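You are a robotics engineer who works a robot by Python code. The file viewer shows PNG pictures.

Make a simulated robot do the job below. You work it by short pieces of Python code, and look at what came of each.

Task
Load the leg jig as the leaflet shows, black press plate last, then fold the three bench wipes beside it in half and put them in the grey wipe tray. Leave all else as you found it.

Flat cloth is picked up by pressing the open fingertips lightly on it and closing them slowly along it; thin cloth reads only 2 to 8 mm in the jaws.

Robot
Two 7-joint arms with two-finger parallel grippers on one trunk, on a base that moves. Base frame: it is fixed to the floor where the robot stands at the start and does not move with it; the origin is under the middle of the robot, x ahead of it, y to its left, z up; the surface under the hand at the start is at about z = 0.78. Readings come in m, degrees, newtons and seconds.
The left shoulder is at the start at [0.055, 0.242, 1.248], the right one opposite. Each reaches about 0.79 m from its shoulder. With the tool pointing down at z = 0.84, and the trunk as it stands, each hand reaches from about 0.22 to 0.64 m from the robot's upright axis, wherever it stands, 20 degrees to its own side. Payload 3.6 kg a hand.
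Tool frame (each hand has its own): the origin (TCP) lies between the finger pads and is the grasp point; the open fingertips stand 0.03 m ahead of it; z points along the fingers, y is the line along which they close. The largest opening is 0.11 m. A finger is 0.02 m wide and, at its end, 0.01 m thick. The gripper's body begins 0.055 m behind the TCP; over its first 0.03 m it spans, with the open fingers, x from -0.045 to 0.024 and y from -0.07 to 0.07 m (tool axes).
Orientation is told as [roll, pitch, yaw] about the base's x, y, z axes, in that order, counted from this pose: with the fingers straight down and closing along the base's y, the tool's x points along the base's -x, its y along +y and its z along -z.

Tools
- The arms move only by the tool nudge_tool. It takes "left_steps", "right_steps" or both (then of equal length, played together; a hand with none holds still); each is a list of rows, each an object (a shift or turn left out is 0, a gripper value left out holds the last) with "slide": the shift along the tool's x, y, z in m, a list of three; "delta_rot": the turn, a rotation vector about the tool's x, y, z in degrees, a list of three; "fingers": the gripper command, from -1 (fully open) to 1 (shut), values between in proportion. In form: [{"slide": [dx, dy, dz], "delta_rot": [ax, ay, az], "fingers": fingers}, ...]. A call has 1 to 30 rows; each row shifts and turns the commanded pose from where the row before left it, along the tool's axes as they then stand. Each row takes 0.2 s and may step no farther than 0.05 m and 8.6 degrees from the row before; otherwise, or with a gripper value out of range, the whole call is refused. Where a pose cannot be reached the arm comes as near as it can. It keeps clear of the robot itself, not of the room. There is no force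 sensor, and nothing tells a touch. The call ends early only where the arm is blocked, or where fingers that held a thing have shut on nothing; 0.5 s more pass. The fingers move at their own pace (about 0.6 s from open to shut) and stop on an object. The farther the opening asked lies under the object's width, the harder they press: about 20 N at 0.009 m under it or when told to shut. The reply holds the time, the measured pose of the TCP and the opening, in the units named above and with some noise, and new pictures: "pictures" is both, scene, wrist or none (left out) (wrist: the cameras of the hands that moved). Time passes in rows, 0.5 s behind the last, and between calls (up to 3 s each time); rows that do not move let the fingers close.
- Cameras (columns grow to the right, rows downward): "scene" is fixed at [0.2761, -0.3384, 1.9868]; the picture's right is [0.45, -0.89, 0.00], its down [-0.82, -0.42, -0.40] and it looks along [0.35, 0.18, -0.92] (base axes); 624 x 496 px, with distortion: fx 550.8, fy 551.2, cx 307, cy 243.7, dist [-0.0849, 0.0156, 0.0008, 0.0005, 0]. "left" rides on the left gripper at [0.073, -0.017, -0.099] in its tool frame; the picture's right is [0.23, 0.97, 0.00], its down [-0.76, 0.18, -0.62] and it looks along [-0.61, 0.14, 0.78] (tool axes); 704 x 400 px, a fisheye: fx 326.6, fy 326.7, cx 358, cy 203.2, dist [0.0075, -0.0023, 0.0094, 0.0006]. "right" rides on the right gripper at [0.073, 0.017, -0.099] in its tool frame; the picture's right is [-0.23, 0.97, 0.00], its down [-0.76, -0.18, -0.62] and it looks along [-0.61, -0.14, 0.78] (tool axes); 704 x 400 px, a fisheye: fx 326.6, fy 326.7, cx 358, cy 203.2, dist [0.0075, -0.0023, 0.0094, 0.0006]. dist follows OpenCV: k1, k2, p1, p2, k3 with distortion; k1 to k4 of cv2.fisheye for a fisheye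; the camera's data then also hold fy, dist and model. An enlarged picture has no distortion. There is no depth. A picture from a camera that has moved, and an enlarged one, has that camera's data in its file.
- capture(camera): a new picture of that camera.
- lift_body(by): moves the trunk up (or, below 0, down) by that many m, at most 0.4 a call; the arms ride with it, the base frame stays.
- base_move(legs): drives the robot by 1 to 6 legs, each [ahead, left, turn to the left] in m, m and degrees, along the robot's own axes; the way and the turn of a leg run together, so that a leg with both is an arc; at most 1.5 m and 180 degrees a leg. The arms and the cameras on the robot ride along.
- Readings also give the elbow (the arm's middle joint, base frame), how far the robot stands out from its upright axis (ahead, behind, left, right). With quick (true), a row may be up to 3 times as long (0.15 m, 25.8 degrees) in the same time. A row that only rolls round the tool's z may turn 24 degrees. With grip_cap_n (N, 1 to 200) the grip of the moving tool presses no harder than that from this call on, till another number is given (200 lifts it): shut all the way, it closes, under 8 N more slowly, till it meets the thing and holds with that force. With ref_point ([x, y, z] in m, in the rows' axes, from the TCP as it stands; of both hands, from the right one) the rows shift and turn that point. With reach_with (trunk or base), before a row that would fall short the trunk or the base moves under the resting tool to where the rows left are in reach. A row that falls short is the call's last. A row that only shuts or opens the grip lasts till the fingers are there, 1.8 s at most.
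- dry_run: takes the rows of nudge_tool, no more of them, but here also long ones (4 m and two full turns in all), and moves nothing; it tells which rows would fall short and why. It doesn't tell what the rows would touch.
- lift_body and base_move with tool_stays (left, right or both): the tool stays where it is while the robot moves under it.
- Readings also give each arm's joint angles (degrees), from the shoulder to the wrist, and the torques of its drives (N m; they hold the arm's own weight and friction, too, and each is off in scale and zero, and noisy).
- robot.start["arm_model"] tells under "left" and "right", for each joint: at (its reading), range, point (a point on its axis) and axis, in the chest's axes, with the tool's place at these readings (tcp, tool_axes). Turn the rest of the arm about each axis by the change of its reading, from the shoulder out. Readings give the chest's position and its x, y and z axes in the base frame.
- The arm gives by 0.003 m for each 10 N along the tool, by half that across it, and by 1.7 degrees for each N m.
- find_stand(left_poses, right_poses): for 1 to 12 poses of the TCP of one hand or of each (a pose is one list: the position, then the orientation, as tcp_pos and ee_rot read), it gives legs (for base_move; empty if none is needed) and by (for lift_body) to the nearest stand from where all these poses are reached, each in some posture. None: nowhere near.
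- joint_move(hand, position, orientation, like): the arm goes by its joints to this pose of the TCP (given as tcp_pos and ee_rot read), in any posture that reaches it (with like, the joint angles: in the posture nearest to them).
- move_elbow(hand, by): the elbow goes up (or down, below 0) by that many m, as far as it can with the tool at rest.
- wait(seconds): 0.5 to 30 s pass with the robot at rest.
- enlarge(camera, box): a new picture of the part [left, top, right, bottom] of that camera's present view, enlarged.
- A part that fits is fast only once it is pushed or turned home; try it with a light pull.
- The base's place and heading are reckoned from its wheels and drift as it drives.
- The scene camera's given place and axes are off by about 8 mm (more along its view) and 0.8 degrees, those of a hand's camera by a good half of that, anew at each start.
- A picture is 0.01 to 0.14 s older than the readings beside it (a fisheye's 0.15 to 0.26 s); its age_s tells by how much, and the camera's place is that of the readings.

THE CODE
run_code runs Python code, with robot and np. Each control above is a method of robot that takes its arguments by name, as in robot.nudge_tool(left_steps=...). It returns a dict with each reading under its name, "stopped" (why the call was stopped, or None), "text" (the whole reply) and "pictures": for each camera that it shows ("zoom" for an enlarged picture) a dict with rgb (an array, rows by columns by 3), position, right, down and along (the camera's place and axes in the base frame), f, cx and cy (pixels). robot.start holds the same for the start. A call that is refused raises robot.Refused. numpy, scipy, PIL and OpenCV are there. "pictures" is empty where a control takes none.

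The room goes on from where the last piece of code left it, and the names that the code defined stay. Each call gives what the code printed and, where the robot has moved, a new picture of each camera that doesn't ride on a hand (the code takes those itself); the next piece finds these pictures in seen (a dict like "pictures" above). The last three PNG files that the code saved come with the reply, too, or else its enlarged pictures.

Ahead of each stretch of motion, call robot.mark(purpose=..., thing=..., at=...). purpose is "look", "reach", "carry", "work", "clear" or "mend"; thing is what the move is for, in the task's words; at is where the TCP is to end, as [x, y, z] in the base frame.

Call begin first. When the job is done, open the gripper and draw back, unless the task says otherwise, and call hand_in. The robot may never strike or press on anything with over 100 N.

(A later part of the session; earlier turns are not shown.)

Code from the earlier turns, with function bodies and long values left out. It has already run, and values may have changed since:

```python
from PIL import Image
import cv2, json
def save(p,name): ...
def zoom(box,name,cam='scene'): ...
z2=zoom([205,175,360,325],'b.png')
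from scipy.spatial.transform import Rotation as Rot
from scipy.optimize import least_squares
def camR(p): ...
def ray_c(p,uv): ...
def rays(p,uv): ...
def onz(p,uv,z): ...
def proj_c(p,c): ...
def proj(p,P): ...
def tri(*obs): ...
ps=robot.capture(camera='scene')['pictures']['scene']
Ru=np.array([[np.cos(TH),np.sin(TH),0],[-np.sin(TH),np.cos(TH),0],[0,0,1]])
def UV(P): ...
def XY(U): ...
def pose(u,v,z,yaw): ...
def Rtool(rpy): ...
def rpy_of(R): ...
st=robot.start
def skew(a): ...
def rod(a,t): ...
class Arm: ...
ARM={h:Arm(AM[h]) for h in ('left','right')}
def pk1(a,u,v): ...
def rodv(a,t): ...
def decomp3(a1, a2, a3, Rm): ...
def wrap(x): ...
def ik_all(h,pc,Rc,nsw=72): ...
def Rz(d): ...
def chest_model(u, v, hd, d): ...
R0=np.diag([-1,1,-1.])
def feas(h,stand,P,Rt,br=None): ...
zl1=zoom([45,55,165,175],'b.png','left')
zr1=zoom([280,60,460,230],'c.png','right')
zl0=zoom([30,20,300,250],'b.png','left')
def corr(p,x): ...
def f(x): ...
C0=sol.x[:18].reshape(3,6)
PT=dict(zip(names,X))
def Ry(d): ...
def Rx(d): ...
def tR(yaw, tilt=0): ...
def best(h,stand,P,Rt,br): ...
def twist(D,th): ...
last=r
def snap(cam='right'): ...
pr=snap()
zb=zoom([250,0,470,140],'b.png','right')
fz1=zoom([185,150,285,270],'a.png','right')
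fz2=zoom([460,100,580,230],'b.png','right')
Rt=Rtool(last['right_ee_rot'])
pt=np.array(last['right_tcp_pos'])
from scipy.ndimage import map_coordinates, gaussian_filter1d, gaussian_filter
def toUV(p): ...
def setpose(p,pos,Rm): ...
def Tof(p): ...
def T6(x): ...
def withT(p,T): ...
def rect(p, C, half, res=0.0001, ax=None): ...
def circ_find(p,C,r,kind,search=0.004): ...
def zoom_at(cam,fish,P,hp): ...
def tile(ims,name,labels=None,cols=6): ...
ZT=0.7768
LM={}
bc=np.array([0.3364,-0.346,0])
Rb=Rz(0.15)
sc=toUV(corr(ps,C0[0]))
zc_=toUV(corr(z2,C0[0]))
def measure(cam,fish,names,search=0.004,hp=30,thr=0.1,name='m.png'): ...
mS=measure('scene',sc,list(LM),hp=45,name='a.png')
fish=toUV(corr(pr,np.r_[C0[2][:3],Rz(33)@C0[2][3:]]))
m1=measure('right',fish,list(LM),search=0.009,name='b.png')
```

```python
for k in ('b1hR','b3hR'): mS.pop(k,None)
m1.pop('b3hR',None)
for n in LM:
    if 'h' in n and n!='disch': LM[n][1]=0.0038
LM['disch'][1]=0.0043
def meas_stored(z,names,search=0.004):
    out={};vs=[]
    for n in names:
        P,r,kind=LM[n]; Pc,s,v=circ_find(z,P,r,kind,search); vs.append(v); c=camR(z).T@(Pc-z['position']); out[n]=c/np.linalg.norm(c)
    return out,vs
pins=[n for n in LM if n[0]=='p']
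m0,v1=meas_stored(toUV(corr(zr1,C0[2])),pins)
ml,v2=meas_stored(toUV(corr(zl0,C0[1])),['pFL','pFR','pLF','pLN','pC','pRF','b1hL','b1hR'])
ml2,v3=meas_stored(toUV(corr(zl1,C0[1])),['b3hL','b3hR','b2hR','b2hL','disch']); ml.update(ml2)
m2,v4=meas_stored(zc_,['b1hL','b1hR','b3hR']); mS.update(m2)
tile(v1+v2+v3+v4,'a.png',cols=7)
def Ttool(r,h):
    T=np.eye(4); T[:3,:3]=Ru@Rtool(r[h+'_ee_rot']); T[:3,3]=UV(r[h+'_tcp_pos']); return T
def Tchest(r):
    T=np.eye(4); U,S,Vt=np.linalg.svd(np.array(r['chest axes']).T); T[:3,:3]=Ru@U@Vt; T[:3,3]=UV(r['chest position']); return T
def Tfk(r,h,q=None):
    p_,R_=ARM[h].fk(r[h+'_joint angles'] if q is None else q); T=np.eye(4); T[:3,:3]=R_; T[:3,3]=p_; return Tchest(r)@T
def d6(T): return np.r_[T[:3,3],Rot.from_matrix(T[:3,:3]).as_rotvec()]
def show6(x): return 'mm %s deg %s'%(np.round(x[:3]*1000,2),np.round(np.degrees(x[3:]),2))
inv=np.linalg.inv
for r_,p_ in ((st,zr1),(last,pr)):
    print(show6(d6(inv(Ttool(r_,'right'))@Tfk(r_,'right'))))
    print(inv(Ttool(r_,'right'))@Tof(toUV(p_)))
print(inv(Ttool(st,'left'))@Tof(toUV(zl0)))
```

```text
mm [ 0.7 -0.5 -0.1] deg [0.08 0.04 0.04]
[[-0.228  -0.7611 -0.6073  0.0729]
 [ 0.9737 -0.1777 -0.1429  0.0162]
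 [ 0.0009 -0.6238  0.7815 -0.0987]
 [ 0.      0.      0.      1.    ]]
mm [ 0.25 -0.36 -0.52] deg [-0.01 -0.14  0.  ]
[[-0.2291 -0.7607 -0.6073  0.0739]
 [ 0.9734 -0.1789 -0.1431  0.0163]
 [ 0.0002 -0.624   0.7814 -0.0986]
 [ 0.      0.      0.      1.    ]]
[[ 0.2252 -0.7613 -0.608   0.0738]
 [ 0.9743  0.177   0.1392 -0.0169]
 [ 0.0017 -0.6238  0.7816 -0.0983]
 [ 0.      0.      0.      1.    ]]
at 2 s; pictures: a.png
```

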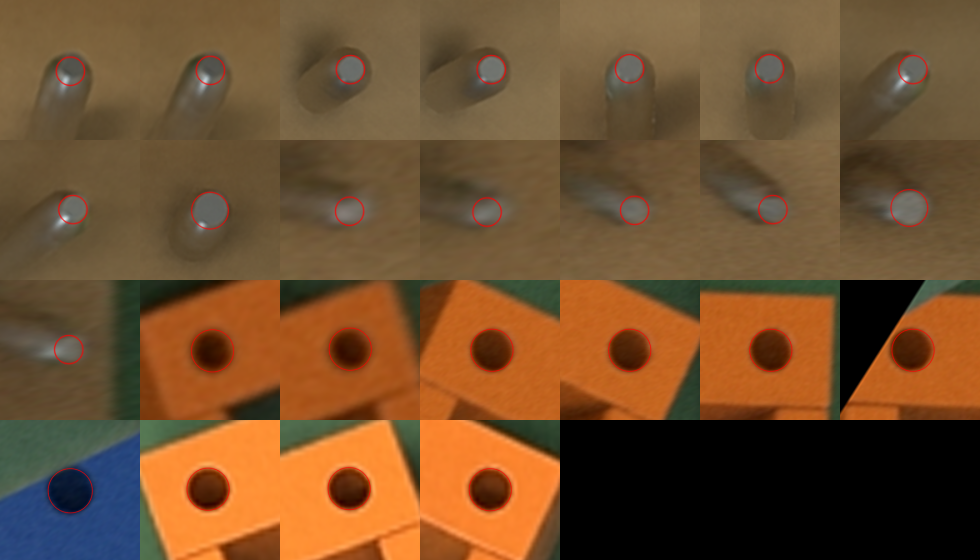

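```python
def orth(M): U,S,Vt=np.linalg.svd(M); return U@Vt
XN={}
for h,s in (('right',1),('left',-1)):
    T=np.eye(4); T[:3,:3]=orth(np.array([[-0.228*s,0.9737,0],[-0.7607,-0.178*s,-0.624],[-0.6076,-0.1423*s,0.7814]]).T); T[:3,3]=[0.0733,0.0166*s,-0.0987]; XN[h]=T
def told(r,h,pic=None):
    T=Ttool(r,h)
    if pic is not None: T=T@T6(0.5*d6(inv(T)@Tof(toUV(pic))@inv(XN[h])))
    return T
def jac_tool(h,q):
    p_,R_,pts,ax=ARM[h].fk(q,True); return np.vstack([R_.T@np.cross(ax,p_-pts).T,R_.T@ax.T])
VIEWS=[]
def addview(h,r,pic,obs,stand,w=1):
    VIEWS.append(dict(h=h,T=told(r,h,pic),J=jac_tool(h,r[h+'_joint angles']),obs=dict(obs),stand=stand,w=w))
addview('right',st,zr1,m0,0,0.6); addview('left',st,zl0,ml,0,0.4); addview('right',last,pr,m1,1)
STAND=1; STANDC={1:UV([0.0952,-0.1791,0]),0:np.zeros(3)}
FING=[]
for zz,uv,P in [(fz1,(447,116),(1,-1)),(fz1,(541,283),(-1,-1)),(fz2,(96,179),(1,1)),(fz2,(93,345),(-1,1))]:
    FING.append(('right',ray_c(zz,uv)[0],P[0],P[1]*0.055))
Tsc0=Tof(toUV(ps)); PIN0=dict(pFL=(.08,.015),pFR=(.08,-.015),pNL=(-.08,.015),pNR=(-.08,-.015),pLF=(.015,.08),pLN=(-.015,.08),pRF=(.015,-.08),pRN=(-.015,-.08))
CAL={}
def Dmat(x,s):
    c=STANDC[s]; T=np.eye(4); T[:3,:3]=Rz(np.degrees(x[2])); T[:3,3]=c-T[:3,:3]@c+[x[0],x[1],0]; return T
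def bundle(verbose=True):
    free=[n for n in LM if n[0]!='p' and (n in mS or any(n in v['obs'] for v in VIEWS))]
    ns=max(STANDC); spec=[('sc',6),('Xright',6),('Xleft',6),('qright',7),('qleft',7),('D',3*ns),('B',7),('w',1),('L',3*len(free)),('E',6*len(VIEWS))]
    def unpack(x):
        o={};i=0
        for k,n in spec: o[k]=x[i:i+n]; i+=n
        return o
    def lms(o):
        B=o['B']; Rb=Rz(np.degrees(B[2])); c=np.array([.3364+B[0],-.346+B[1],0]); L={}
        for n,(a,b) in PIN0.items():
            a_,b_=[(np.sign(t)*(0.08+B[5]) if abs(t)>.05 else np.sign(t)*(0.015+B[6])) for t in (a,b)]
            L[n]=c+Rb@[a_,b_,0.8053+B[3]]
        L['pC']=c+[0,0,0.7987+B[4]]
        for n,dl in zip(free,o['L'].reshape(-1,3)): L[n]=LM[n][0]+dl
        return L
    def pose(o,v,e):
        T=v['T']@T6(v['J']@o['q'+v['h']]+e)
        if v['stand']: T=Dmat(o['D'][3*v['stand']-3:3*v['stand']],v['stand'])@T
        return T
    def f(x,parts=False):
        o=unpack(x); L=lms(o); r=[o['sc']/[.008,.008,.01,.012,.012,.012],o['Xright']/([.003]*3+[.007]*3),o['Xleft']/([.003]*3+[.007]*3),o['qright']/0.004,o['qleft']/0.004,o['D']/np.tile([.01,.01,.02],ns),
           o['B']/[.02,.02,.05,.01,.01,.001,.0005],o['w']/.002,o['L']/.01,o['E']/np.tile([.0006]*3+[.002]*3,len(VIEWS))]
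        pp=[]
        def ob(T,obs,sg):
            c=(np.array([L[n] for n in obs])-T[:3,3])@T[:3,:3]; e=np.cross(c,np.array(list(obs.values()))); pp.append(e); return e.ravel()/sg
        r.append(ob(Tsc0@T6(o['sc']),mS,0.00015))
        for v,e in zip(VIEWS,o['E'].reshape(-1,6)): r.append(ob(pose(o,v,e)@XN[v['h']]@T6(o['X'+v['h']]),v['obs'],0.00012/v['w']))
        for h,d,sx,y in FING:
            T=XN[h]@T6(o['X'+h]); c=(np.array([sx*(0.009+o['w'][0]),y,0.03])-T[:3,3])@T[:3,:3]; r.append(np.cross(c,d)/0.0004)
        hs=[L[n][2] for n in free if n[0]=='b' and n[1] in '1234']
        if hs: r.append((np.array(hs)-np.mean(hs))/0.0001)
        return pp if parts else np.concatenate(r)
    s=least_squares(f,np.zeros(sum(n for k,n in spec)),loss='soft_l1',x_scale=0.001); o=unpack(s.x); L=lms(o)
    for n in L: LM[n][0]=L[n]
    CAL.update(o); CAL['Tsc']=Tsc0@T6(o['sc'])
    for h in ('left','right'): CAL['X_'+h]=XN[h]@T6(o['X'+h])
    for v,e in zip(VIEWS,o['E'].reshape(-1,6)): v['true']=pose(o,v,e); v['e']=e
    if verbose:
        print('Xr',show6(o['Xright']),'Xl',show6(o['Xleft']),'\nq',np.degrees(o['qright']),'D',o['D'],'B',o['B'],'w',o['w'])
        for e,v in zip(f(s.x,True),[None]+VIEWS): print(' rms %.2f max %.2f'%(1000*np.sqrt((e**2).sum(1).mean()),1000*np.linalg.norm(e,axis=1).max()),'' if v is None else (show6(v['e']),np.round(1000*(v['true'][:3,3]-v['T'][:3,3]),1)))
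def true_of(T,h,q):
    return Dmat(CAL['D'][3*STAND-3:3*STAND],STAND)@T@T6(jac_tool(h,q)@CAL['q'+h])
bundle()
for n in LM: print(n,LM[n][0])
```

```text
Xr mm [-2.39 -1.22 -1.93] deg [0.22 0.27 0.09] Xl mm [ 2.31  2.79 -1.32] deg [-0.04 -0.25 -0.03] 
q [-0.2295  0.0296 -0.0946 -0.0042  0.0498 -0.0395 -0.0279] D [-0.0004  0.0013  0.003 ] B [-0.0002  0.0002  0.0022  0.0028  0.0025 -0.     -0.    ] w [0.0006]
 rms 0.35 max 0.69 
 rms 0.05 max 0.09 ('mm [ 0.   -0.09  0.14] deg [-0.02 -0.01 -0.01]', array([-1.5,  0.2, -1.9]))
 rms 0.93 max 1.77 ('mm [-0.02  0.08 -0.09] deg [ 0.02 -0.    0.01]', array([ 0.8, -0.3,  2. ]))
 rms 0.73 max 1.42 ('mm [0.   0.   0.03] deg [-0.01  0.01 -0.  ]', array([-1.4,  1.9, -1.8]))
pFL [ 0.4162 -0.3307  0.8081]
pFR [ 0.4162 -0.3606  0.8081]
pNL [ 0.2563 -0.331   0.8081]
pNR [ 0.2563 -0.361   0.8081]
pLF [ 0.3511 -0.2658  0.8081]
pLN [ 0.3211 -0.2659  0.8081]
pRF [ 0.3514 -0.4257  0.8081]
pRN [ 0.3214 -0.4258  0.8081]
pC [ 0.3362 -0.3458  0.8012]
b1hL [ 0.5356 -0.2028  0.8079]
b1hR [ 0.5459 -0.2309  0.8079]
b2hL [ 0.5986 -0.3134  0.808 ]
b2hR [ 0.5977 -0.3433  0.8079]
b3hL [ 0.5906 -0.4211  0.8079]
b3hR [ 0.578  -0.4481  0.8079]
disch [ 0.6544 -0.4275  0.7902]
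b4hF [ 0.7509 -0.4482  0.8079]
b4hN [ 0.7222 -0.4569  0.8079]
at 2 s; pictures: none, as the robot has not moved
```

```python
def resid(T,obs):
    out={}
    for n,d in obs.items():
        dw=T[:3,:3]@d; P=LM[n][0]; t=(P[2]-T[2,3])/dw[2]; out[n]=np.round(1000*(T[:3,3]+t*dw-P)[:2],2).tolist()
    return out
print(resid(CAL['Tsc'],mS))
for v in VIEWS: print(resid(v['true']@CAL['X_'+v['h']],v['obs']))
```

```text
{'pFL': [0.03, -0.02], 'pFR': [0.06, 0.0], 'pNL': [0.03, 0.01], 'pNR': [0.0, -0.05], 'pLF': [-0.02, 0.01], 'pLN': [-0.0, -0.02], 'pRF': [-0.01, 0.03], 'pRN': [-0.03, 0.02], 'pC': [-0.05, -0.02], 'b2hL': [0.0, 0.02], 'b2hR': [-0.02, 0.03], 'b3hL': [0.02, 0.03], 'disch': [-0.02, -0.05], 'b4hF': [-0.0, -0.0], 'b4hN': [-0.0, 0.0], 'b1hL': [0.02, 0.0], 'b1hR': [0.01, 0.01], 'b3hR': [-0.01, 0.0]}
{'pFL': [-0.11, 0.02], 'pFR': [-0.03, 0.05], 'pNL': [0.01, 0.02], 'pNR': [0.0, 0.05], 'pLF': [0.06, 0.04], 'pLN': [0.01, -0.0], 'pRF': [0.05, -0.07], 'pRN': [0.01, -0.09], 'pC': [-0.01, -0.02]}
{'pFL': [-0.12, 0.53], 'pFR': [-0.26, 0.65], 'pLF': [-0.03, -0.21], 'pLN': [0.07, -0.08], 'pC': [0.05, -0.19], 'pRF': [-0.05, -0.14], 'b1hL': [-0.02, 0.01], 'b1hR': [0.07, -0.03], 'b3hL': [0.09, 0.04], 'b3hR': [0.05, -0.03], 'b2hR': [0.06, 0.07], 'b2hL': [-0.06, -0.29], 'disch': [-0.03, -0.02]}
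{'pFL': [0.04, -0.01], 'pFR': [0.06, -0.03], 'pLF': [-0.01, 0.04], 'pLN': [-0.03, -0.04], 'pRF': [-0.05, -0.02], 'pRN': [-0.0, 0.04], 'pC': [0.03, 0.04], 'b1hL': [-0.02, -0.01], 'b1hR': [-0.03, -0.01], 'b2hL': [0.03, 0.01], 'b2hR': [0.0, -0.03], 'b3hL': [-0.04, -0.02], 'disch': [0.02, 0.03]}
at 2 s; pictures: none, as the robot has not moved
```

```python
import inspect
from scipy.spatial.transform import Slerp
from scipy.interpolate import PchipInterpolator
def TT(P,yaw,tilt=0,roll=0):
    T=np.eye(4); T[:3,:3]=Rz(yaw)@Ry(-tilt)@Rx(roll)@R0; T[:3,3]=P; return T
def ang_of(T,near=-150):
    y,t,r_=Rot.from_matrix(T[:3,:3]@R0).as_euler('ZYX',degrees=True); return np.array([near+wrap(y-near),-t,r_])
NEAR={'right':10,'left':10}
EST={}   # present true pose estimate per hand
def model_now(h): return true_of(told(last,h),h,last[h+'_joint angles'])
def vec(T,h): return np.r_[T[:3,3],ang_of(T,NEAR[h])]
def fing(w): return float(np.clip(1-2*w/0.11,-1,1))
def smooth_path(v0,wps,vmax=0.04,amax=8.0,n=None,blend=0.03):
    # polyline through waypoints (u,v,z,yaw,tilt,roll) with rounded corners and eased speed
    V=[np.array(v0,float)]+[np.r_[w,np.zeros(6-len(w))] for w in wps]
    seg=[max(np.linalg.norm((b-a)[:3])/vmax,np.linalg.norm((b-a)[3:])/amax,1e-6) for a,b in zip(V[:-1],V[1:])]
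    S=np.r_[0,np.cumsum(seg)]; V=np.array(V); g=np.linspace(0,S[-1],600); D=np.array([np.interp(g,S,V[:,k]) for k in range(6)]).T
    for i in range(1,len(V)-1):
        b=min(blend/vmax,seg[i-1]/2,seg[i]/2); k=(g>S[i]-b)&(g<S[i]+b); t=((g[k]-S[i]+b)/(2*b))[:,None]
        A=np.array([np.interp(S[i]-b,S,V[:,j]) for j in range(6)]); B=np.array([np.interp(S[i]+b,S,V[:,j]) for j in range(6)])
        D[k]=(1-t)**2*A+2*t*(1-t)*V[i]+t*t*B
    if n is None: n=int(np.ceil(S[-1]))+(2 if S[-1]>2 else 1 if S[-1]>0.3 else 0)
    w=np.minimum(np.minimum(np.arange(n)+1,n-np.arange(n))/2.5,1.0); s=np.r_[0,np.cumsum(w)]/w.sum()*S[-1]
    return np.array([np.interp(s,g,D[:,k]) for k in range(6)]).T
def rows_of(path,grip=None):
    Ts=[TT(p_[:3],*p_[3:]) for p_ in path]; rows=[]
    for i,(a,b) in enumerate(zip(Ts[:-1],Ts[1:])):
        d=inv(a)@b; row={'slide':[float(x) for x in d[:3,3]],'delta_rot':[float(x) for x in Rot.from_matrix(d[:3,:3]).as_rotvec(degrees=True)]}
        if grip is not None:
            g=grip(i/max(1,len(Ts)-2)) if callable(grip) else grip
            if g is not None: row['fingers']=fing(g)
        rows.append(row)
    return rows
def plan(h,wps,grip=None,start=None,**k):
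    v0=vec(EST.get(h,model_now(h)),h) if start is None else start
    path=smooth_path(v0,wps,**k); return rows_of(path,grip),path
def brief(r,hs=('right',)):
    s='stopped=%s'%r['stopped']
    for h in hs:
        T=model_now(h); s+=' | %s %s ang %s w=%.4f q=%s elbow=%s tq=%s'%(h,np.round(T[:3,3],4),np.round(ang_of(T,NEAR[h]),1),r[h+'_gripper_width'],r[h+'_joint angles'],np.round(UV(r[h+'_elbow']),2),r[h+'_joint torques'])
    print(s,'chest z',r['chest position'][2])
def dry(h,wps,**k):
    rows,path=plan(h,wps,**k)
    while len(rows)>30:
        k['n']=30; rows,path=plan(h,wps,**k)
    t=robot.dry_run(**{h+'_steps':rows})['text']; print(len(rows),t); return t
def go(h,wps,grip=None,check=True,extra=None,kw={},**k):
    global last
    rows,path=plan(h,wps,grip,**k)
    if extra: rows=rows+extra
    if check:
        t=robot.dry_run(**{h+'_steps':rows})['text']
        if 'short' in t: print('DRY:',t); raise RuntimeError('would fall short')
    last=robot.nudge_tool(**{h+'_steps':rows},pictures='none',**kw); NEAR[h]=path[-1][3]; EST.pop(h,None); brief(last,(h,))
    if last['stopped']: print(last['text'][:600])
    return last
d0=LM['disch'][0]
print(vec(model_now('right'),'right'))
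dry('right',[(0.55,-0.39,0.96,-90,0),(d0[0]-0.005,d0[1],0.88,-180,-10),(d0[0]-0.005,d0[1],0.81,-180,-10)])
dry('right',[(0.55,-0.39,0.96,-90,0),(d0[0],d0[1],0.88,-180,0),(d0[0],d0[1],0.81,-180,0)])
dry('right',[(0.55,-0.39,0.96,-90,0),(d0[0],d0[1],0.88,-180,0),(0.26,-0.346,0.86,-180,0),(0.26,-0.346,0.82,-180,0)])
```

```text
[ 0.4116 -0.3102  0.9774  9.9044 -0.0217 -0.0375]
28 every row is in reach
28 every row is in reach
30 every row is in reach
at 2 s; pictures: scene
```

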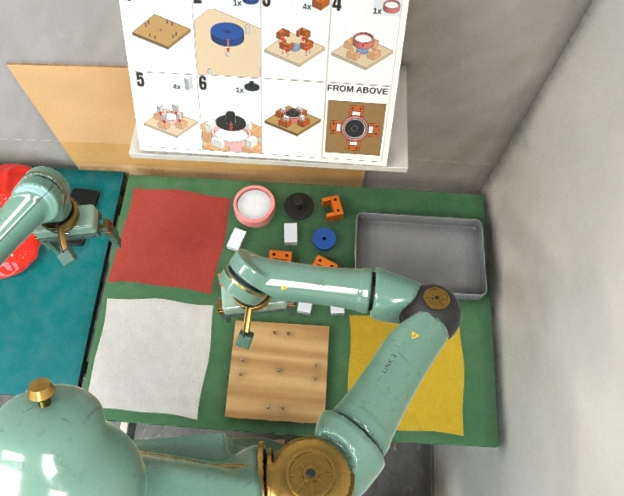

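```python
robot.mark(purpose='reach',thing='blue disc',at=[float(x) for x in XY([d0[0],d0[1],0.81])])
go('right',[(0.55,-0.385,0.955,-90,-3),(d0[0]-0.012,d0[1],0.875,-180,-8)],grip=lambda s:0.11-0.035*min(1,s*1.3),blend=0.15)
def view(h='right',T=None):
    pic=snap(h); Tt=true_of(told(last,h,pic),h,last[h+'_joint angles']) if T is None else T
    return pic,withT(toUV(pic),Tt@CAL['X_'+h]),Tt
pic,fish,Tt=view(); save(pic,'a.png')
m=measure('right',fish,list(LM),search=0.005,name='b.png')
```

```text
stopped=None | right [ 0.6416 -0.4279  0.8759] ang [-179.9   -8.1   -0.1] w=0.0759 q=[62.1, 37.7, -63.8, 65.1, -146.5, 90.4, 6.7] elbow=[ 0.36 -0.56  1.11] tq=[15.8, 3.8, 5.64, 2.34, -0.14, -0.23, 0.0] chest z 1.2503
at 8 s; pictures: scene, a.png, b.png
```

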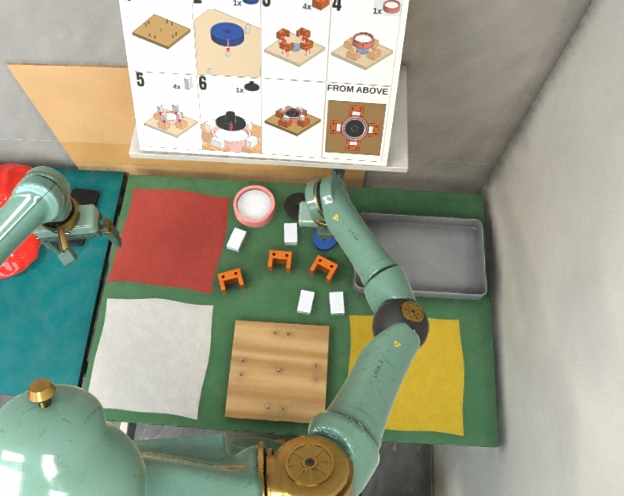

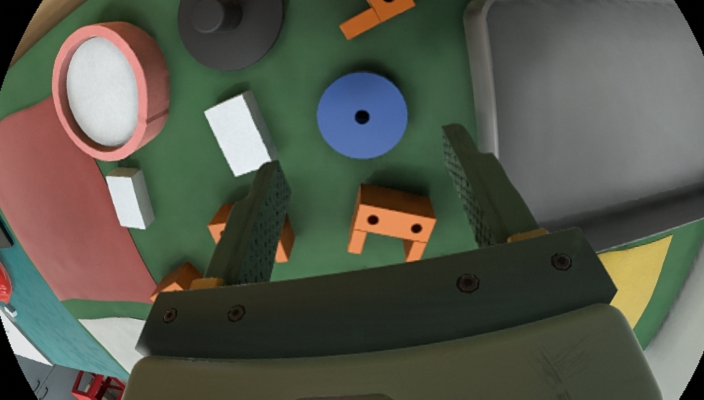

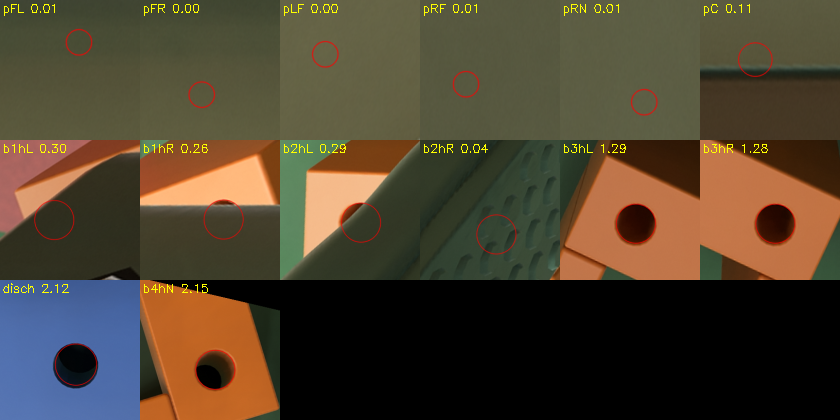

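```python
def sample(p,P):
    uv=proj(p,P.reshape(-1,3)); f=p.setdefault('_f',gaussian_filter(p['rgb'].astype(np.float32),(0.7,0.7,0)))
    out=np.stack([map_coordinates(f[...,c],[uv[:,1],uv[:,0]],order=1,cval=np.nan) for c in range(3)],-1); return out.reshape(P.shape[:-1]+(3,))
def edge_off(p,P,N,rng,step=0.00005,chan=None,sm=0.00015):
    s=np.arange(-rng,rng+1e-9,step); I=sample(p,P[:,None]+s[None,:,None]*N[:,None])
    bad=np.isnan(I).any((1,2)); I=np.nan_to_num(I)
    if chan is None: G=np.linalg.norm(gaussian_filter1d(I,sm/step,axis=1,order=1,mode='nearest'),axis=2)
    else: G=gaussian_filter1d(chan(I),sm/step,axis=1,order=1,mode='nearest')
    i=G.argmax(1); g=G.max(1); ok=~bad&(i>0)&(i<len(s)-1); return s[i],g,ok
def circ_fit(p,C,r,rng=0.0008,a0=0,a1=360,chan=None,n=90,fixr=False):
    C=np.array(C,float)
    for it in range(2):
        a=np.radians(np.linspace(a0,a1,n,endpoint=False)); N=np.c_[np.cos(a),np.sin(a),0*a]
        o,g,ok=edge_off(p,C+r*N,N,rng if it==0 else min(rng,0.0007),chan=chan); ok&=g>0.25*np.percentile(g,70)
        Q=(C+(r+o[:,None])*N)[ok]
        s=least_squares(lambda x:(np.hypot(Q[:,0]-x[0],Q[:,1]-x[1])-(r if fixr else x[2]))/0.00008,[C[0],C[1],r],loss='cauchy',x_scale=0.001)
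        C[:2]=s.x[:2]; r=r if fixr else s.x[2]
    return C,r,float((np.abs(s.fun)<2).sum()/n)
def measure(cam,fish,names,search=0.004,hp=30,thr=0.25,name='m.png',qmin=0.7):
    out={};vs=[];ls=[]
    for n in names:
        P,r,kind=LM[n]; z=zoom_at(cam,fish,P,hp)
        if z is None: continue
        uv=proj(z,P)[0]
        if not(10<uv[0]<z['rgb'].shape[1]-10 and 10<uv[1]<z['rgb'].shape[0]-10): continue
        Pc,s,v=circ_find(z,P,r,kind,search); good=s>thr; lab='%s %.2f'%(n,s)
        if good and kind=='hole':
            Pc,rr,ql=circ_fit(z,Pc,r,chan=lambda I:I.max(-1)); good=ql>qmin and abs(rr-r)<0.0004; lab='%s %.2f %.2f'%(n,ql,rr*1000)
        if good:
            c=camR(fish).T@(Pc-fish['position']); out[n]=c/np.linalg.norm(c)
        if s>0.1: vs.append(v); ls.append(lab+('' if good else ' X'))
    if vs and name: tile(vs,name,ls)
    return out
LM['disch'][1]=0.0045
m=measure('right',fish,list(LM),search=0.003,name='b.png'); print(list(m))
addview('right',last,pic,m,1); bundle(False)
def rep():
    print('Xr',show6(CAL['Xright']),'q',np.round(np.degrees(CAL['qright']),2),'D',CAL['D'],'B',CAL['B'])
    v=VIEWS[-1]; print('e',show6(v['e']),'true',v['true'][:3,3],resid(v['true']@CAL['X_'+v['h']],v['obs']))
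rep()
pic,fish,Tt=view(T=VIEWS[-1]['true'])
z=zoom_at('right',fish,LM['disch'][0],60); print('disc',circ_fit(z,LM['disch'][0],0.027,rng=0.003)); 
zr=zoom_at('right',fish,np.array([0.72,-0.252,0.80]),80); save(zr,'a.png')
zp=zoom_at('right',fish,np.array([0.727,-0.36,0.79]),60); save(zp,'c.png')
zk=zoom_at('right',fish,np.array([0.58,-0.435,0.80]),60)
c3=(LM['b3hL'][0]+LM['b3hR'][0])/2; ey=LM['b3hL'][0]-LM['b3hR'][0]; print(np.linalg.norm(ey)); ey/=np.linalg.norm(ey); ex=np.cross(ey,[0,0,1])
im,_=rect(zk,c3-0.01*ex,0.035,0.0001,ax=(-ex,-ey)); Image.fromarray(im).save('b.png')
```

```text
['b3hL', 'b3hR', 'disch', 'b4hN']
Xr mm [-2.32 -1.   -2.08] deg [0.31 0.22 0.13] q [-0.02  0.05 -0.16  0.09  0.17 -0.02  0.05] D [-0.0005  0.0011  0.0039] B [-0.0008  0.0005  0.0012  0.0047  0.0044 -0.0003 -0.0001]
e mm [ 0.24 -0.07 -0.25] deg [ 0.   -0.   -0.02] true [ 0.6428 -0.4274  0.8779] {'b3hL': [0.01, 0.01], 'b3hR': [0.01, -0.01], 'disch': [-0.0, 0.01], 'b4hN': [-0.02, -0.01]}
disc (array([ 0.6524, -0.4272,  0.7919]), np.float64(0.027830831423393952), 1.0)
0.02977144421656364
at 8 s; pictures: a.png, c.png, b.png
```

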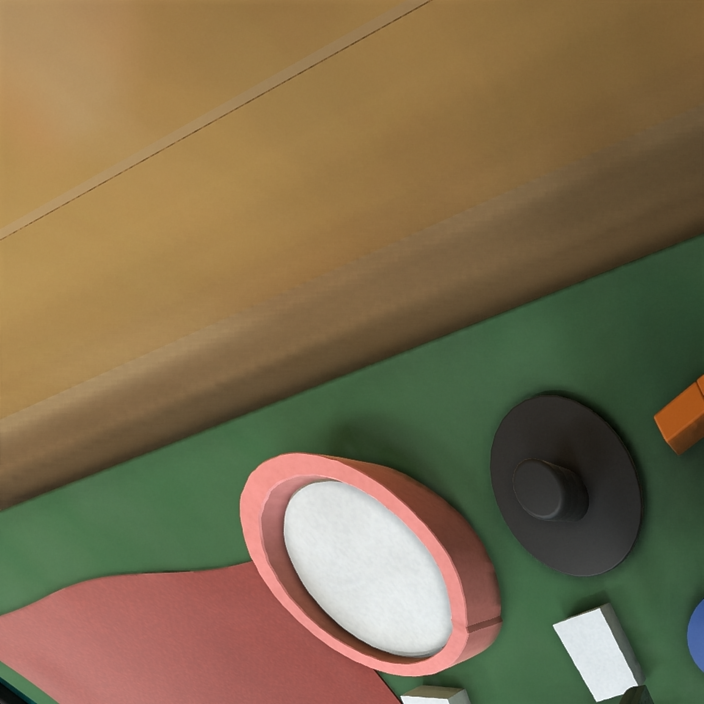

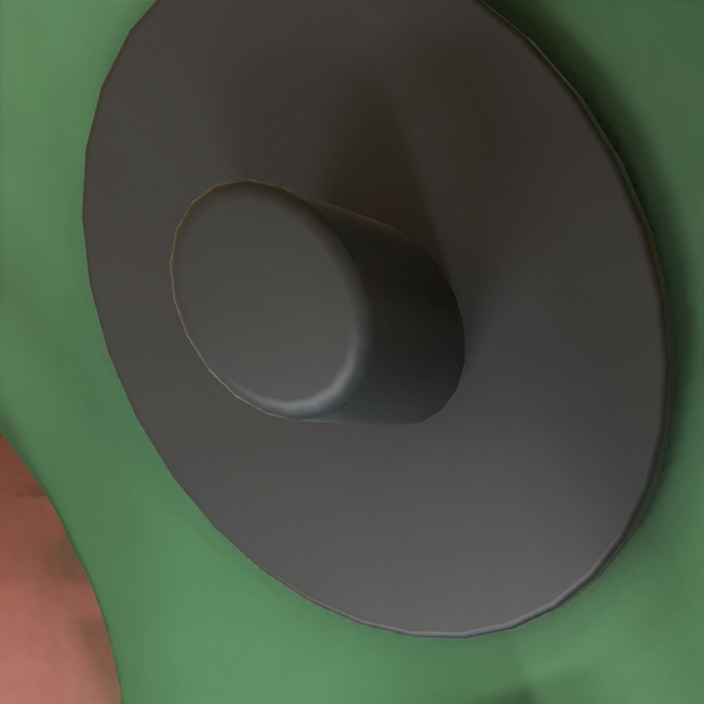

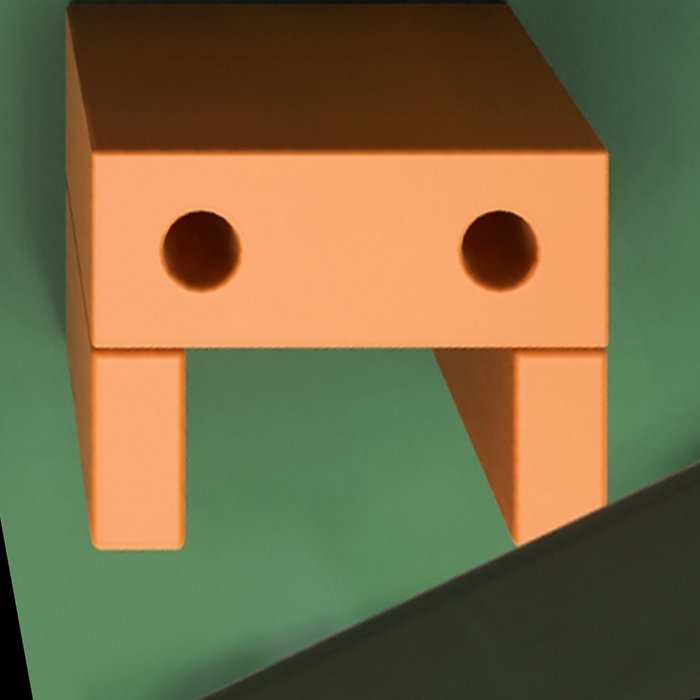

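```python
src_old=bundle
import types
def bundle(verbose=False):
    free=[n for n in LM if n[0]!='p' and (n in mS or any(n in v['obs'] for v in VIEWS))]
    ns=max(STANDC); spec=[('sc',6),('Xright',6),('Xleft',6),('qright',7),('qleft',7),('D',3*ns),('B',5),('w',1),('L',3*len(free)),('E',6*len(VIEWS))]
    def unpack(x):
        o={};i=0
        for k,n in spec: o[k]=x[i:i+n]; i+=n
        return o
    def lms(o):
        B=o['B']; Rb=Rz(np.degrees(B[2])); c=np.array([.3364+B[0],-.346+B[1],0]); L={}
        for n,(a,b) in PIN0.items(): L[n]=c+Rb@[a,b,0.8053+B[3]]
        L['pC']=c+[0,0,0.7987+B[4]]
        for n,dl in zip(free,o['L'].reshape(-1,3)): L[n]=LM[n][0]+dl
        return L
    def pose(o,v,e):
        T=v['T']@T6(v['J']@o['q'+v['h']]+e)
        if v['stand']: T=Dmat(o['D'][3*v['stand']-3:3*v['stand']],v['stand'])@T
        return T
    def f(x):
        o=unpack(x); L=lms(o); r=[o['sc']/[.008,.008,.01,.012,.012,.012],o['Xright']/([.003]*3+[.007]*3),o['Xleft']/([.003]*3+[.007]*3),o['qright']/0.004,o['qleft']/0.004,o['D']/np.tile([.01,.01,.02],ns),
           o['B']/[.02,.02,.05,.01,.01],o['w']/.002,o['L']/.01,o['E']/np.tile([.0007]*3+[.002]*3,len(VIEWS))]
        def ob(T,obs,sg):
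            c=(np.array([L[n] for n in obs])-T[:3,3])@T[:3,:3]; return np.cross(c,np.array(list(obs.values()))).ravel()/sg
        r.append(ob(Tsc0@T6(o['sc']),mS,0.0001))
        for v,e in zip(VIEWS,o['E'].reshape(-1,6)): r.append(ob(pose(o,v,e)@XN[v['h']]@T6(o['X'+v['h']]),v['obs'],0.00008/v['w']))
        for h,d,sx,y in FING:
            T=XN[h]@T6(o['X'+h]); c=(np.array([sx*(0.009+o['w'][0]),y,0.03])-T[:3,3])@T[:3,:3]; r.append(np.cross(c,d)/0.0004)
        hs=[L[n][2] for n in free if n[0]=='b' and n[1] in '1234']
        if hs: r.append((np.array(hs)-np.mean(hs))/0.0001)
        return np.concatenate(r)
    s=least_squares(f,np.zeros(sum(n for k,n in spec)),loss='soft_l1',x_scale=0.001); o=unpack(s.x); L=lms(o)
    for n in L: LM[n][0]=L[n]
    CAL.update(o); CAL['Tsc']=Tsc0@T6(o['sc'])
    for h in ('left','right'): CAL['X_'+h]=XN[h]@T6(o['X'+h])
    for v,e in zip(VIEWS,o['E'].reshape(-1,6)): v['true']=pose(o,v,e); v['e']=e
bundle(); rep()
ZT=LM['b3hL'][0][2]-0.030; print('ZT',ZT,{n:np.round(LM[n][0],4).tolist() for n in LM})
d0=LM['disch'][0].copy(); EST['right']=VIEWS[-1]['true']
robot.mark(purpose='reach',thing='blue disc',at=[float(x) for x in XY([d0[0]-0.0035,d0[1],ZT+0.0335])])
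go('right',[(d0[0]-0.0035,d0[1],ZT+0.0335,-180,-8)],vmax=0.02)
pic,fish,Tt=view(); save(pic,'a.png')
m=measure('right',fish,['disch','b3hL','b3hR','b4hN'],search=0.003,name='b.png'); print(resid(Tof(fish),m))
```

```text
Xr mm [-2.32 -0.95 -2.32] deg [0.33 0.22 0.14] q [-0.03  0.11 -0.16  0.18  0.13 -0.05  0.06] D [0.0003 0.0012 0.0037] B [-0.0007  0.0003  0.0014  0.004   0.0036]
e mm [ 0.69  0.03 -0.06] deg [-0.01  0.01 -0.03] true [ 0.644  -0.4279  0.878 ] {'b3hL': [0.0, 0.01], 'b3hR': [0.01, -0.01], 'disch': [-0.0, 0.01], 'b4hN': [-0.01, -0.01]}
ZT 0.7789750345697111 {'pFL': [0.4157, -0.3306, 0.8093], 'pFR': [0.4158, -0.3606, 0.8093], 'pNL': [0.2557, -0.3308, 0.8093], 'pNR': [0.2558, -0.3608, 0.8093], 'pLF': [0.3506, -0.2657, 0.8093], 'pLN': [0.3206, -0.2657, 0.8093], 'pRF': [0.3509, -0.4257, 0.8093], 'pRN': [0.3209, -0.4257, 0.8093], 'pC': [0.3357, -0.3457, 0.8023], 'b1hL': [0.5353, -0.2028, 0.809], 'b1hR': [0.5456, -0.2309, 0.809], 'b2hL': [0.5982, -0.3135, 0.809], 'b2hR': [0.5972, -0.3434, 0.809], 'b3hL': [0.5901, -0.4212, 0.809], 'b3hR': [0.5774, -0.4483, 0.809], 'disch': [0.6537, -0.4276, 0.7913], 'b4hF': [0.7502, -0.4484, 0.809], 'b4hN': [0.7214, -0.4571, 0.809]}
stopped=None | right [ 0.6497 -0.4263  0.8131] ang [-180.3   -7.9   -0.1] w=0.0759 q=[58.9, 29.9, -62.7, 49.4, -145.0, 80.3, 4.1] elbow=[ 0.36 -0.52  1.09] tq=[16.95, 2.55, 4.46, 2.01, -0.14, -0.29, 0.04] chest z 1.2503
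{'disch': [0.93, 0.51], 'b4hN': [-0.21, 0.85]}
at 10 s; pictures: scene, a.png, b.png
```

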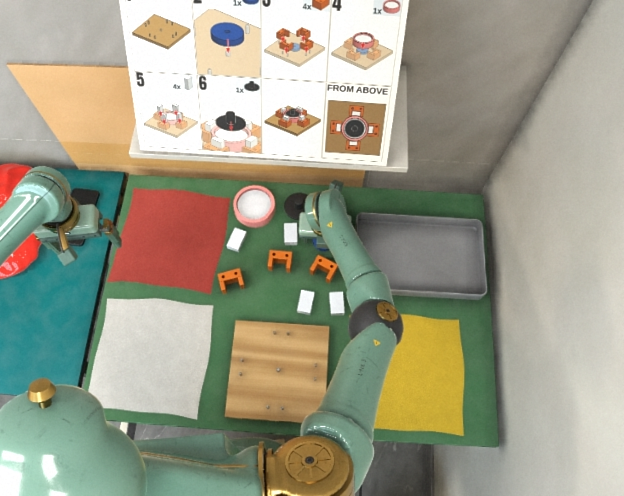

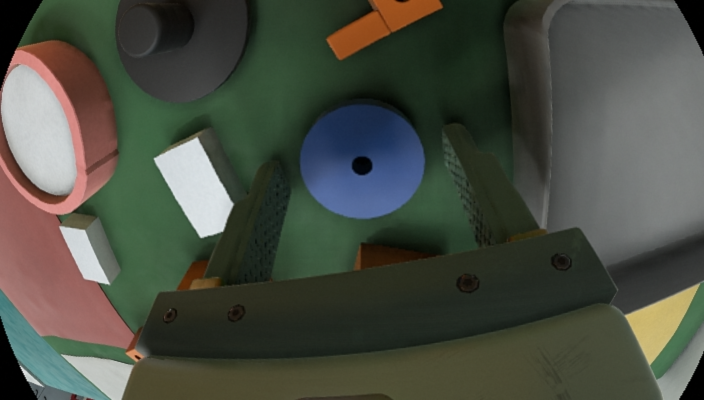

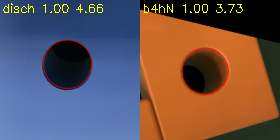

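```python
addview('right',last,pic,m,1); bundle(); rep()
Tg=VIEWS[-1]['true'].copy()
def grip(h,w,**kw):
    global last
    last=robot.nudge_tool(**{h+'_steps':[{'fingers':fing(w)}]},pictures='none',**kw); EST.pop(h,None); brief(last,(h,))
    if last['stopped']: print(last['text'][:500])
grip('right',0.04)
pic,fish,Tt=view(T=Tg); save(pic,'a.png')
z=zoom_at('right',fish,LM['disch'][0],75); save(z,'b.png')
Ch,rh,q1=circ_fit(z,LM['disch'][0],0.0045,rng=0.002,chan=lambda I:I.max(-1)); print(Ch,rh,q1)
Co,ro,q2=circ_fit(z,Ch,0.028,rng=0.001); print(Co,ro,q2)
```

```text
Xr mm [-2.41 -0.84 -2.29] deg [0.37 0.25 0.14] q [ 0.04  0.15 -0.25  0.17  0.14 -0.11  0.04] D [0.0001 0.0011 0.0039] B [-0.0006 -0.0001  0.0021  0.0037  0.0034]
e mm [ 0.07  0.41 -1.32] deg [-0.   -0.01 -0.04] true [ 0.6499 -0.428   0.8145] {'disch': [0.02, 0.01], 'b4hN': [-0.02, -0.01]}
stopped=None | right [ 0.6507 -0.428   0.8134] ang [-180.2   -7.9    0.1] w=0.0548 q=[58.9, 29.9, -62.7, 49.1, -144.9, 80.3, 3.8] elbow=[ 0.36 -0.52  1.09] tq=[16.56, 2.82, 4.56, 2.49, -0.11, -0.27, 0.03] chest z 1.2502
[ 0.652  -0.4273  0.7909] 0.004782897183741298 1.0
[ 0.6521 -0.4273  0.7909] 0.028319586367946813 0.9444444444444444
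at 11 s; pictures: scene, a.png, b.png
```

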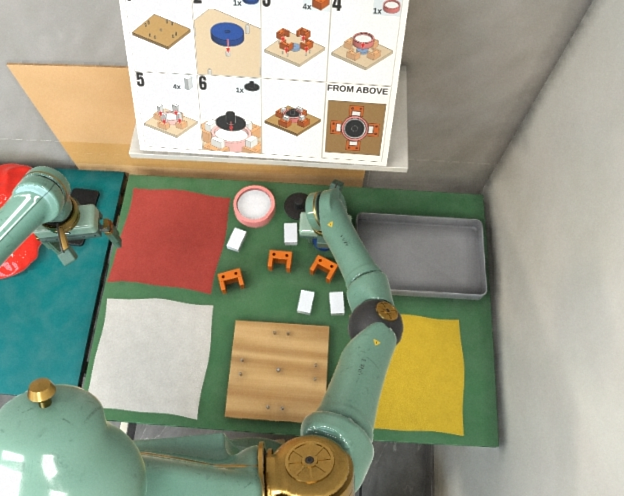

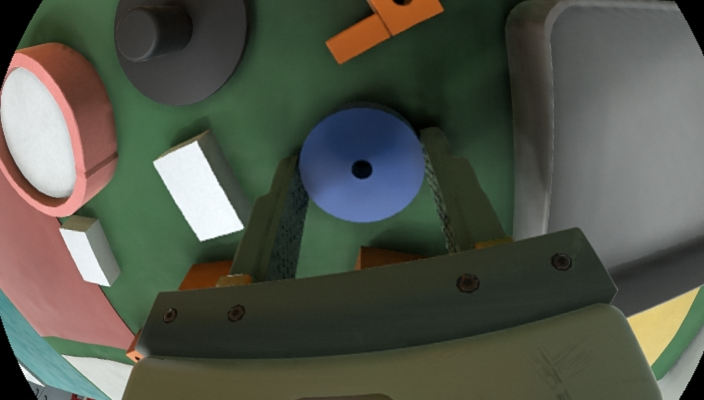

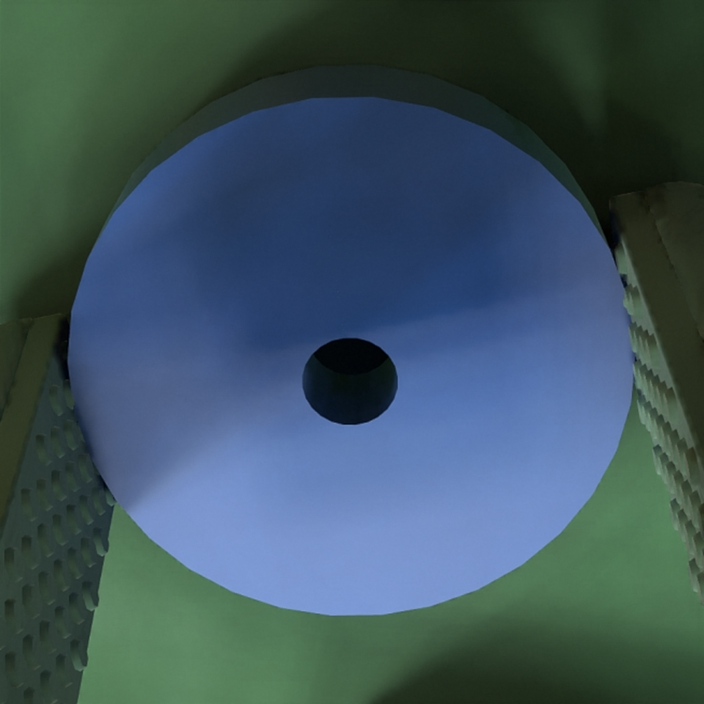

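```python
def held_from(P_world,Ttrue): return (inv(Ttrue)@np.r_[P_world,1])[:3]
cam=fish['position']; Cd=cam+(Co-cam)*0.028/ro; hd=held_from(Cd,Tg); print(Cd,hd)
pc_=LM['pC'][0]
def tcp_for(P,local,yaw,tilt): return np.array(P)-TT([0,0,0],yaw,tilt)[:3,:3]@local
Ph=tcp_for([pc_[0],pc_[1],0.816+0.012],hd,-180,-8); print(Ph)
robot.mark(purpose='carry',thing='blue disc',at=[float(x) for x in XY(Ph-[0,0,0.025])])
go('right',[(0.648,-0.427,0.872,-180,-8),(Ph[0]+0.0,Ph[1],0.875,-180,-8),(*Ph,-180,-8)],blend=0.04)
def settle(t=0.5):
    global last
    last=robot.wait(seconds=t)
settle(); brief(last)
pic,fish,Tt=view(); save(pic,'a.png')
m=measure('right',fish,pins,search=0.004,name='b.png'); print(resid(Tof(fish),m))
```

```text
[ 0.6527 -0.4275  0.7924] [-0.0002 -0.0005  0.0222]
[ 0.3329 -0.3466  0.8501]
stopped=None | right [ 0.3303 -0.346   0.8493] ang [-180.1   -7.8   -0. ] w=0.0548 q=[77.6, 46.8, -121.2, 131.8, -163.8, 83.9, 85.4] elbow=[ 0.36 -0.6   1.16] tq=[10.56, 1.68, 4.76, 3.7, -0.08, -0.12, 0.04] chest z 1.2501
stopped=None | right [ 0.3304 -0.3457  0.8497] ang [-180.1   -7.8   -0. ] w=0.0548 q=[77.6, 46.9, -121.1, 131.9, -163.8, 83.9, 85.3] elbow=[ 0.36 -0.6   1.16] tq=[9.2, 1.33, 4.89, 3.17, -0.2, -0.09, 0.08] chest z 1.2501
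{'pFL': [-1.62, -0.61], 'pFR': [-1.64, -0.7], 'pLF': [-1.91, -0.12], 'pLN': [-2.01, -0.13], 'pRF': [-2.01, -0.86], 'pRN': [-2.06, -0.75]}
at 14 s; pictures: scene, a.png, b.png
```

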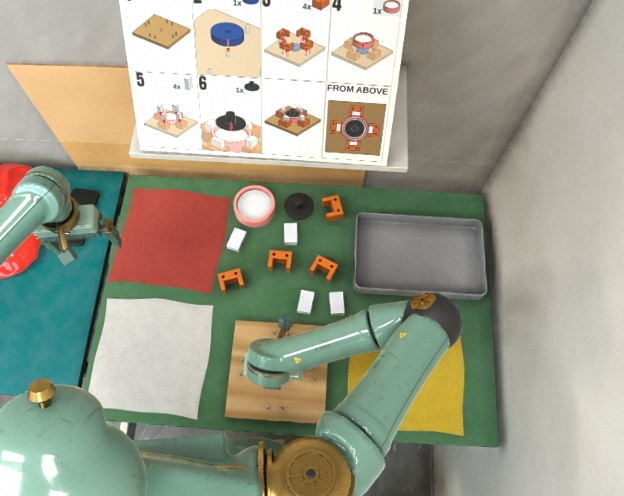

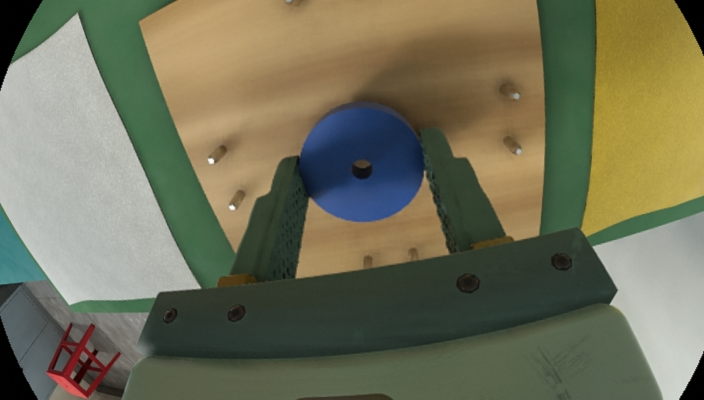

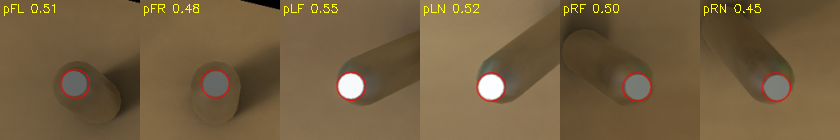

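```python
def pnp(T0,obs,h='right',sp=0.003,sr=0.006):
    X=CAL['X_'+h]; P=np.array([LM[n][0] for n in obs]); D=np.array(list(obs.values()))
    def f(x):
        T=T0@T6(x)@X; c=(P-T[:3,3])@T[:3,:3]; return np.r_[np.cross(c,D).ravel()/0.00006,x/([sp]*3+[sr]*3)]
    s=least_squares(f,np.zeros(6),loss='soft_l1',x_scale=0.001); T=T0@T6(s.x)
    cov=inv(s.jac.T@s.jac); print('pnp d',show6(s.x),'sd',np.round(np.sqrt(np.diag(cov))[:3]*1000,2),'max res',np.round(np.abs(s.fun[:-6]).max()*0.06,3)); return T
settle(); pic,fish,Tt=view()
m=measure('right',fish,pins,search=0.004,name=None)
addview('right',last,pic,m,1); bundle(); rep()
Tn=pnp(VIEWS[-1]['true'],m); print(vec(Tn,'right'))
pic,fish,Tt=view(T=Tn)
Cg=(Tn@np.r_[hd,1])[:3]
z=zoom_at('right',fish,Cg,75); save(z,'b.png')
Co,ro,q2=circ_fit(z,Cg,0.028,rng=0.001); print(Co,ro,q2)
Ch,rh,q1=circ_fit(z,Cg,0.0047,rng=0.001,chan=lambda I:I[...,2]-I[...,0]); print(Ch,rh,q1)
cam=fish['position']; Cd=cam+(Co-cam)*0.028/ro; print('disc top centre',Cd,'pin',LM['pC'][0],'off mm',1000*(Cd-LM['pC'][0]))
```

```text
Xr mm [-2.7  -1.01 -2.43] deg [0.31 0.34 0.08] q [-0.    0.14 -0.18  0.04  0.17 -0.04 -0.05] D [0.0008 0.0012 0.0042] B [-0.0004 -0.0004  0.0025  0.0039  0.0035]
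e mm [ 0.4  -0.3   0.32] deg [ 0.01 -0.02 -0.06] true [ 0.3322 -0.3463  0.8491] {'pFL': [0.0, -0.03], 'pFR': [0.04, 0.01], 'pLF': [-0.04, 0.02], 'pLN': [0.02, -0.01], 'pRF': [-0.02, -0.02], 'pRN': [-0.0, 0.04]}
pnp d mm [ 0.06 -0.02 -0.  ] deg [-0.01 -0.08 -0.01] sd [0.12 0.07 0.06] max res 0.026
[   0.3322   -0.3463    0.8491 -180.027    -7.782     0.1135]
[ 0.3352 -0.3457  0.827 ] 0.027991107696543557 0.9
[ 0.3352 -0.3457  0.827 ] 0.004745100296015721 1.0
disc top centre [ 0.3352 -0.3457  0.827 ] pin [ 0.336  -0.3464  0.8022] off mm [-0.843   0.7205 24.7366]
at 15 s; pictures: scene, b.png
```

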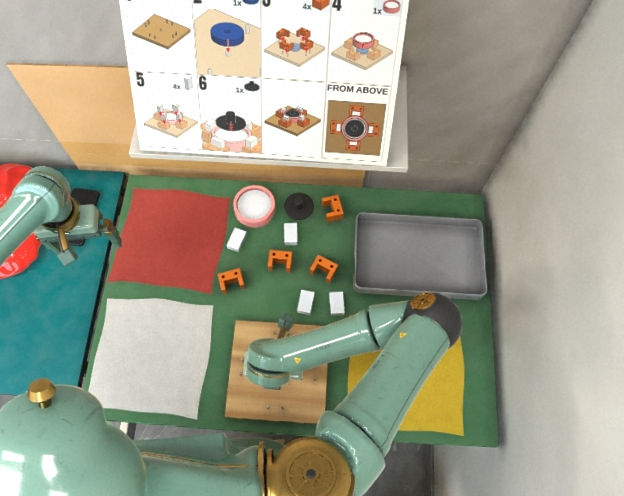

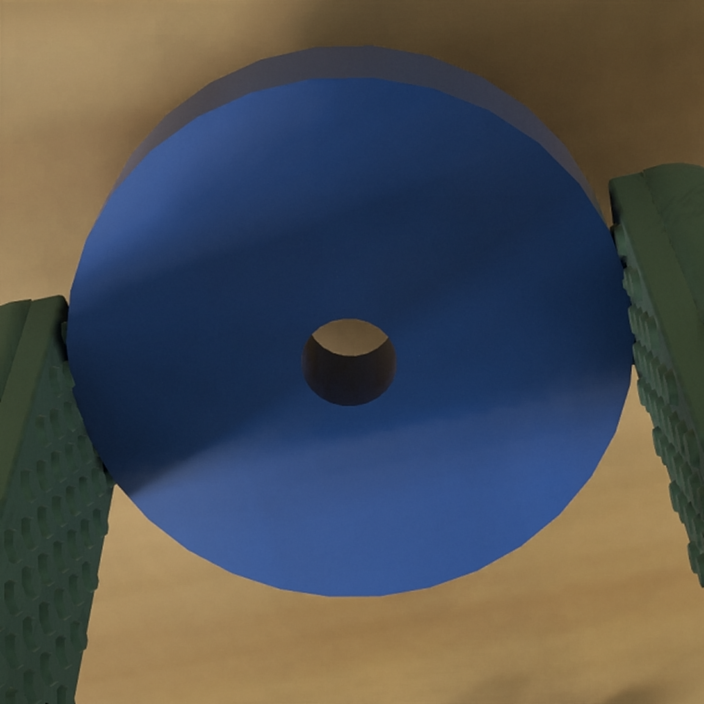

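```python
hd=held_from(Cd,Tn); EST['right']=Tn; pc_=LM['pC'][0]
P1=tcp_for([pc_[0],pc_[1],0.821],hd,-180,-8); P2=tcp_for([pc_[0],pc_[1],0.808],hd,-180,-8)
go('right',[(*P1,-180,-8),(*P2,-180,-8)],vmax=0.006,blend=0.002)
settle(); pic,fish,Tt=view()
m=measure('right',fish,pins,search=0.004,name=None); Tn=pnp(Tt,m); print(vec(Tn,'right'))
pic,fish,Tt=view(T=Tn); Cg=(Tn@np.r_[hd,1])[:3]
z=zoom_at('right',fish,Cg,75); save(z,'b.png')
Co,ro,q2=circ_fit(z,Cg,0.028,rng=0.001); cam=fish['position']; Cd=cam+(Co-cam)*0.028/ro; print(ro,q2,'disc top centre',Cd,'off mm',1000*(Cd-LM['pC'][0]))
```

```text
stopped=None | right [ 0.3329 -0.3469  0.8298] ang [-180.1   -7.8    0.1] w=0.0548 q=[80.1, 43.4, -127.6, 128.5, -163.4, 77.9, 91.3] elbow=[ 0.37 -0.59  1.17] tq=[9.83, 0.77, 4.21, 3.18, -0.21, -0.05, 0.09] chest z 1.2508
pnp d mm [ 0.5  -0.44  0.3 ] deg [ 0.01  0.01 -0.03] sd [0.07 0.05 0.05] max res 0.991
[   0.3333   -0.347     0.8298 -180.0203   -7.8914    0.1145]
0.027992543210016284 0.9222222222222223 disc top centre [ 0.3363 -0.3465  0.8076] off mm [ 0.2756 -0.056   5.4075]
at 17 s; pictures: scene, b.png
```

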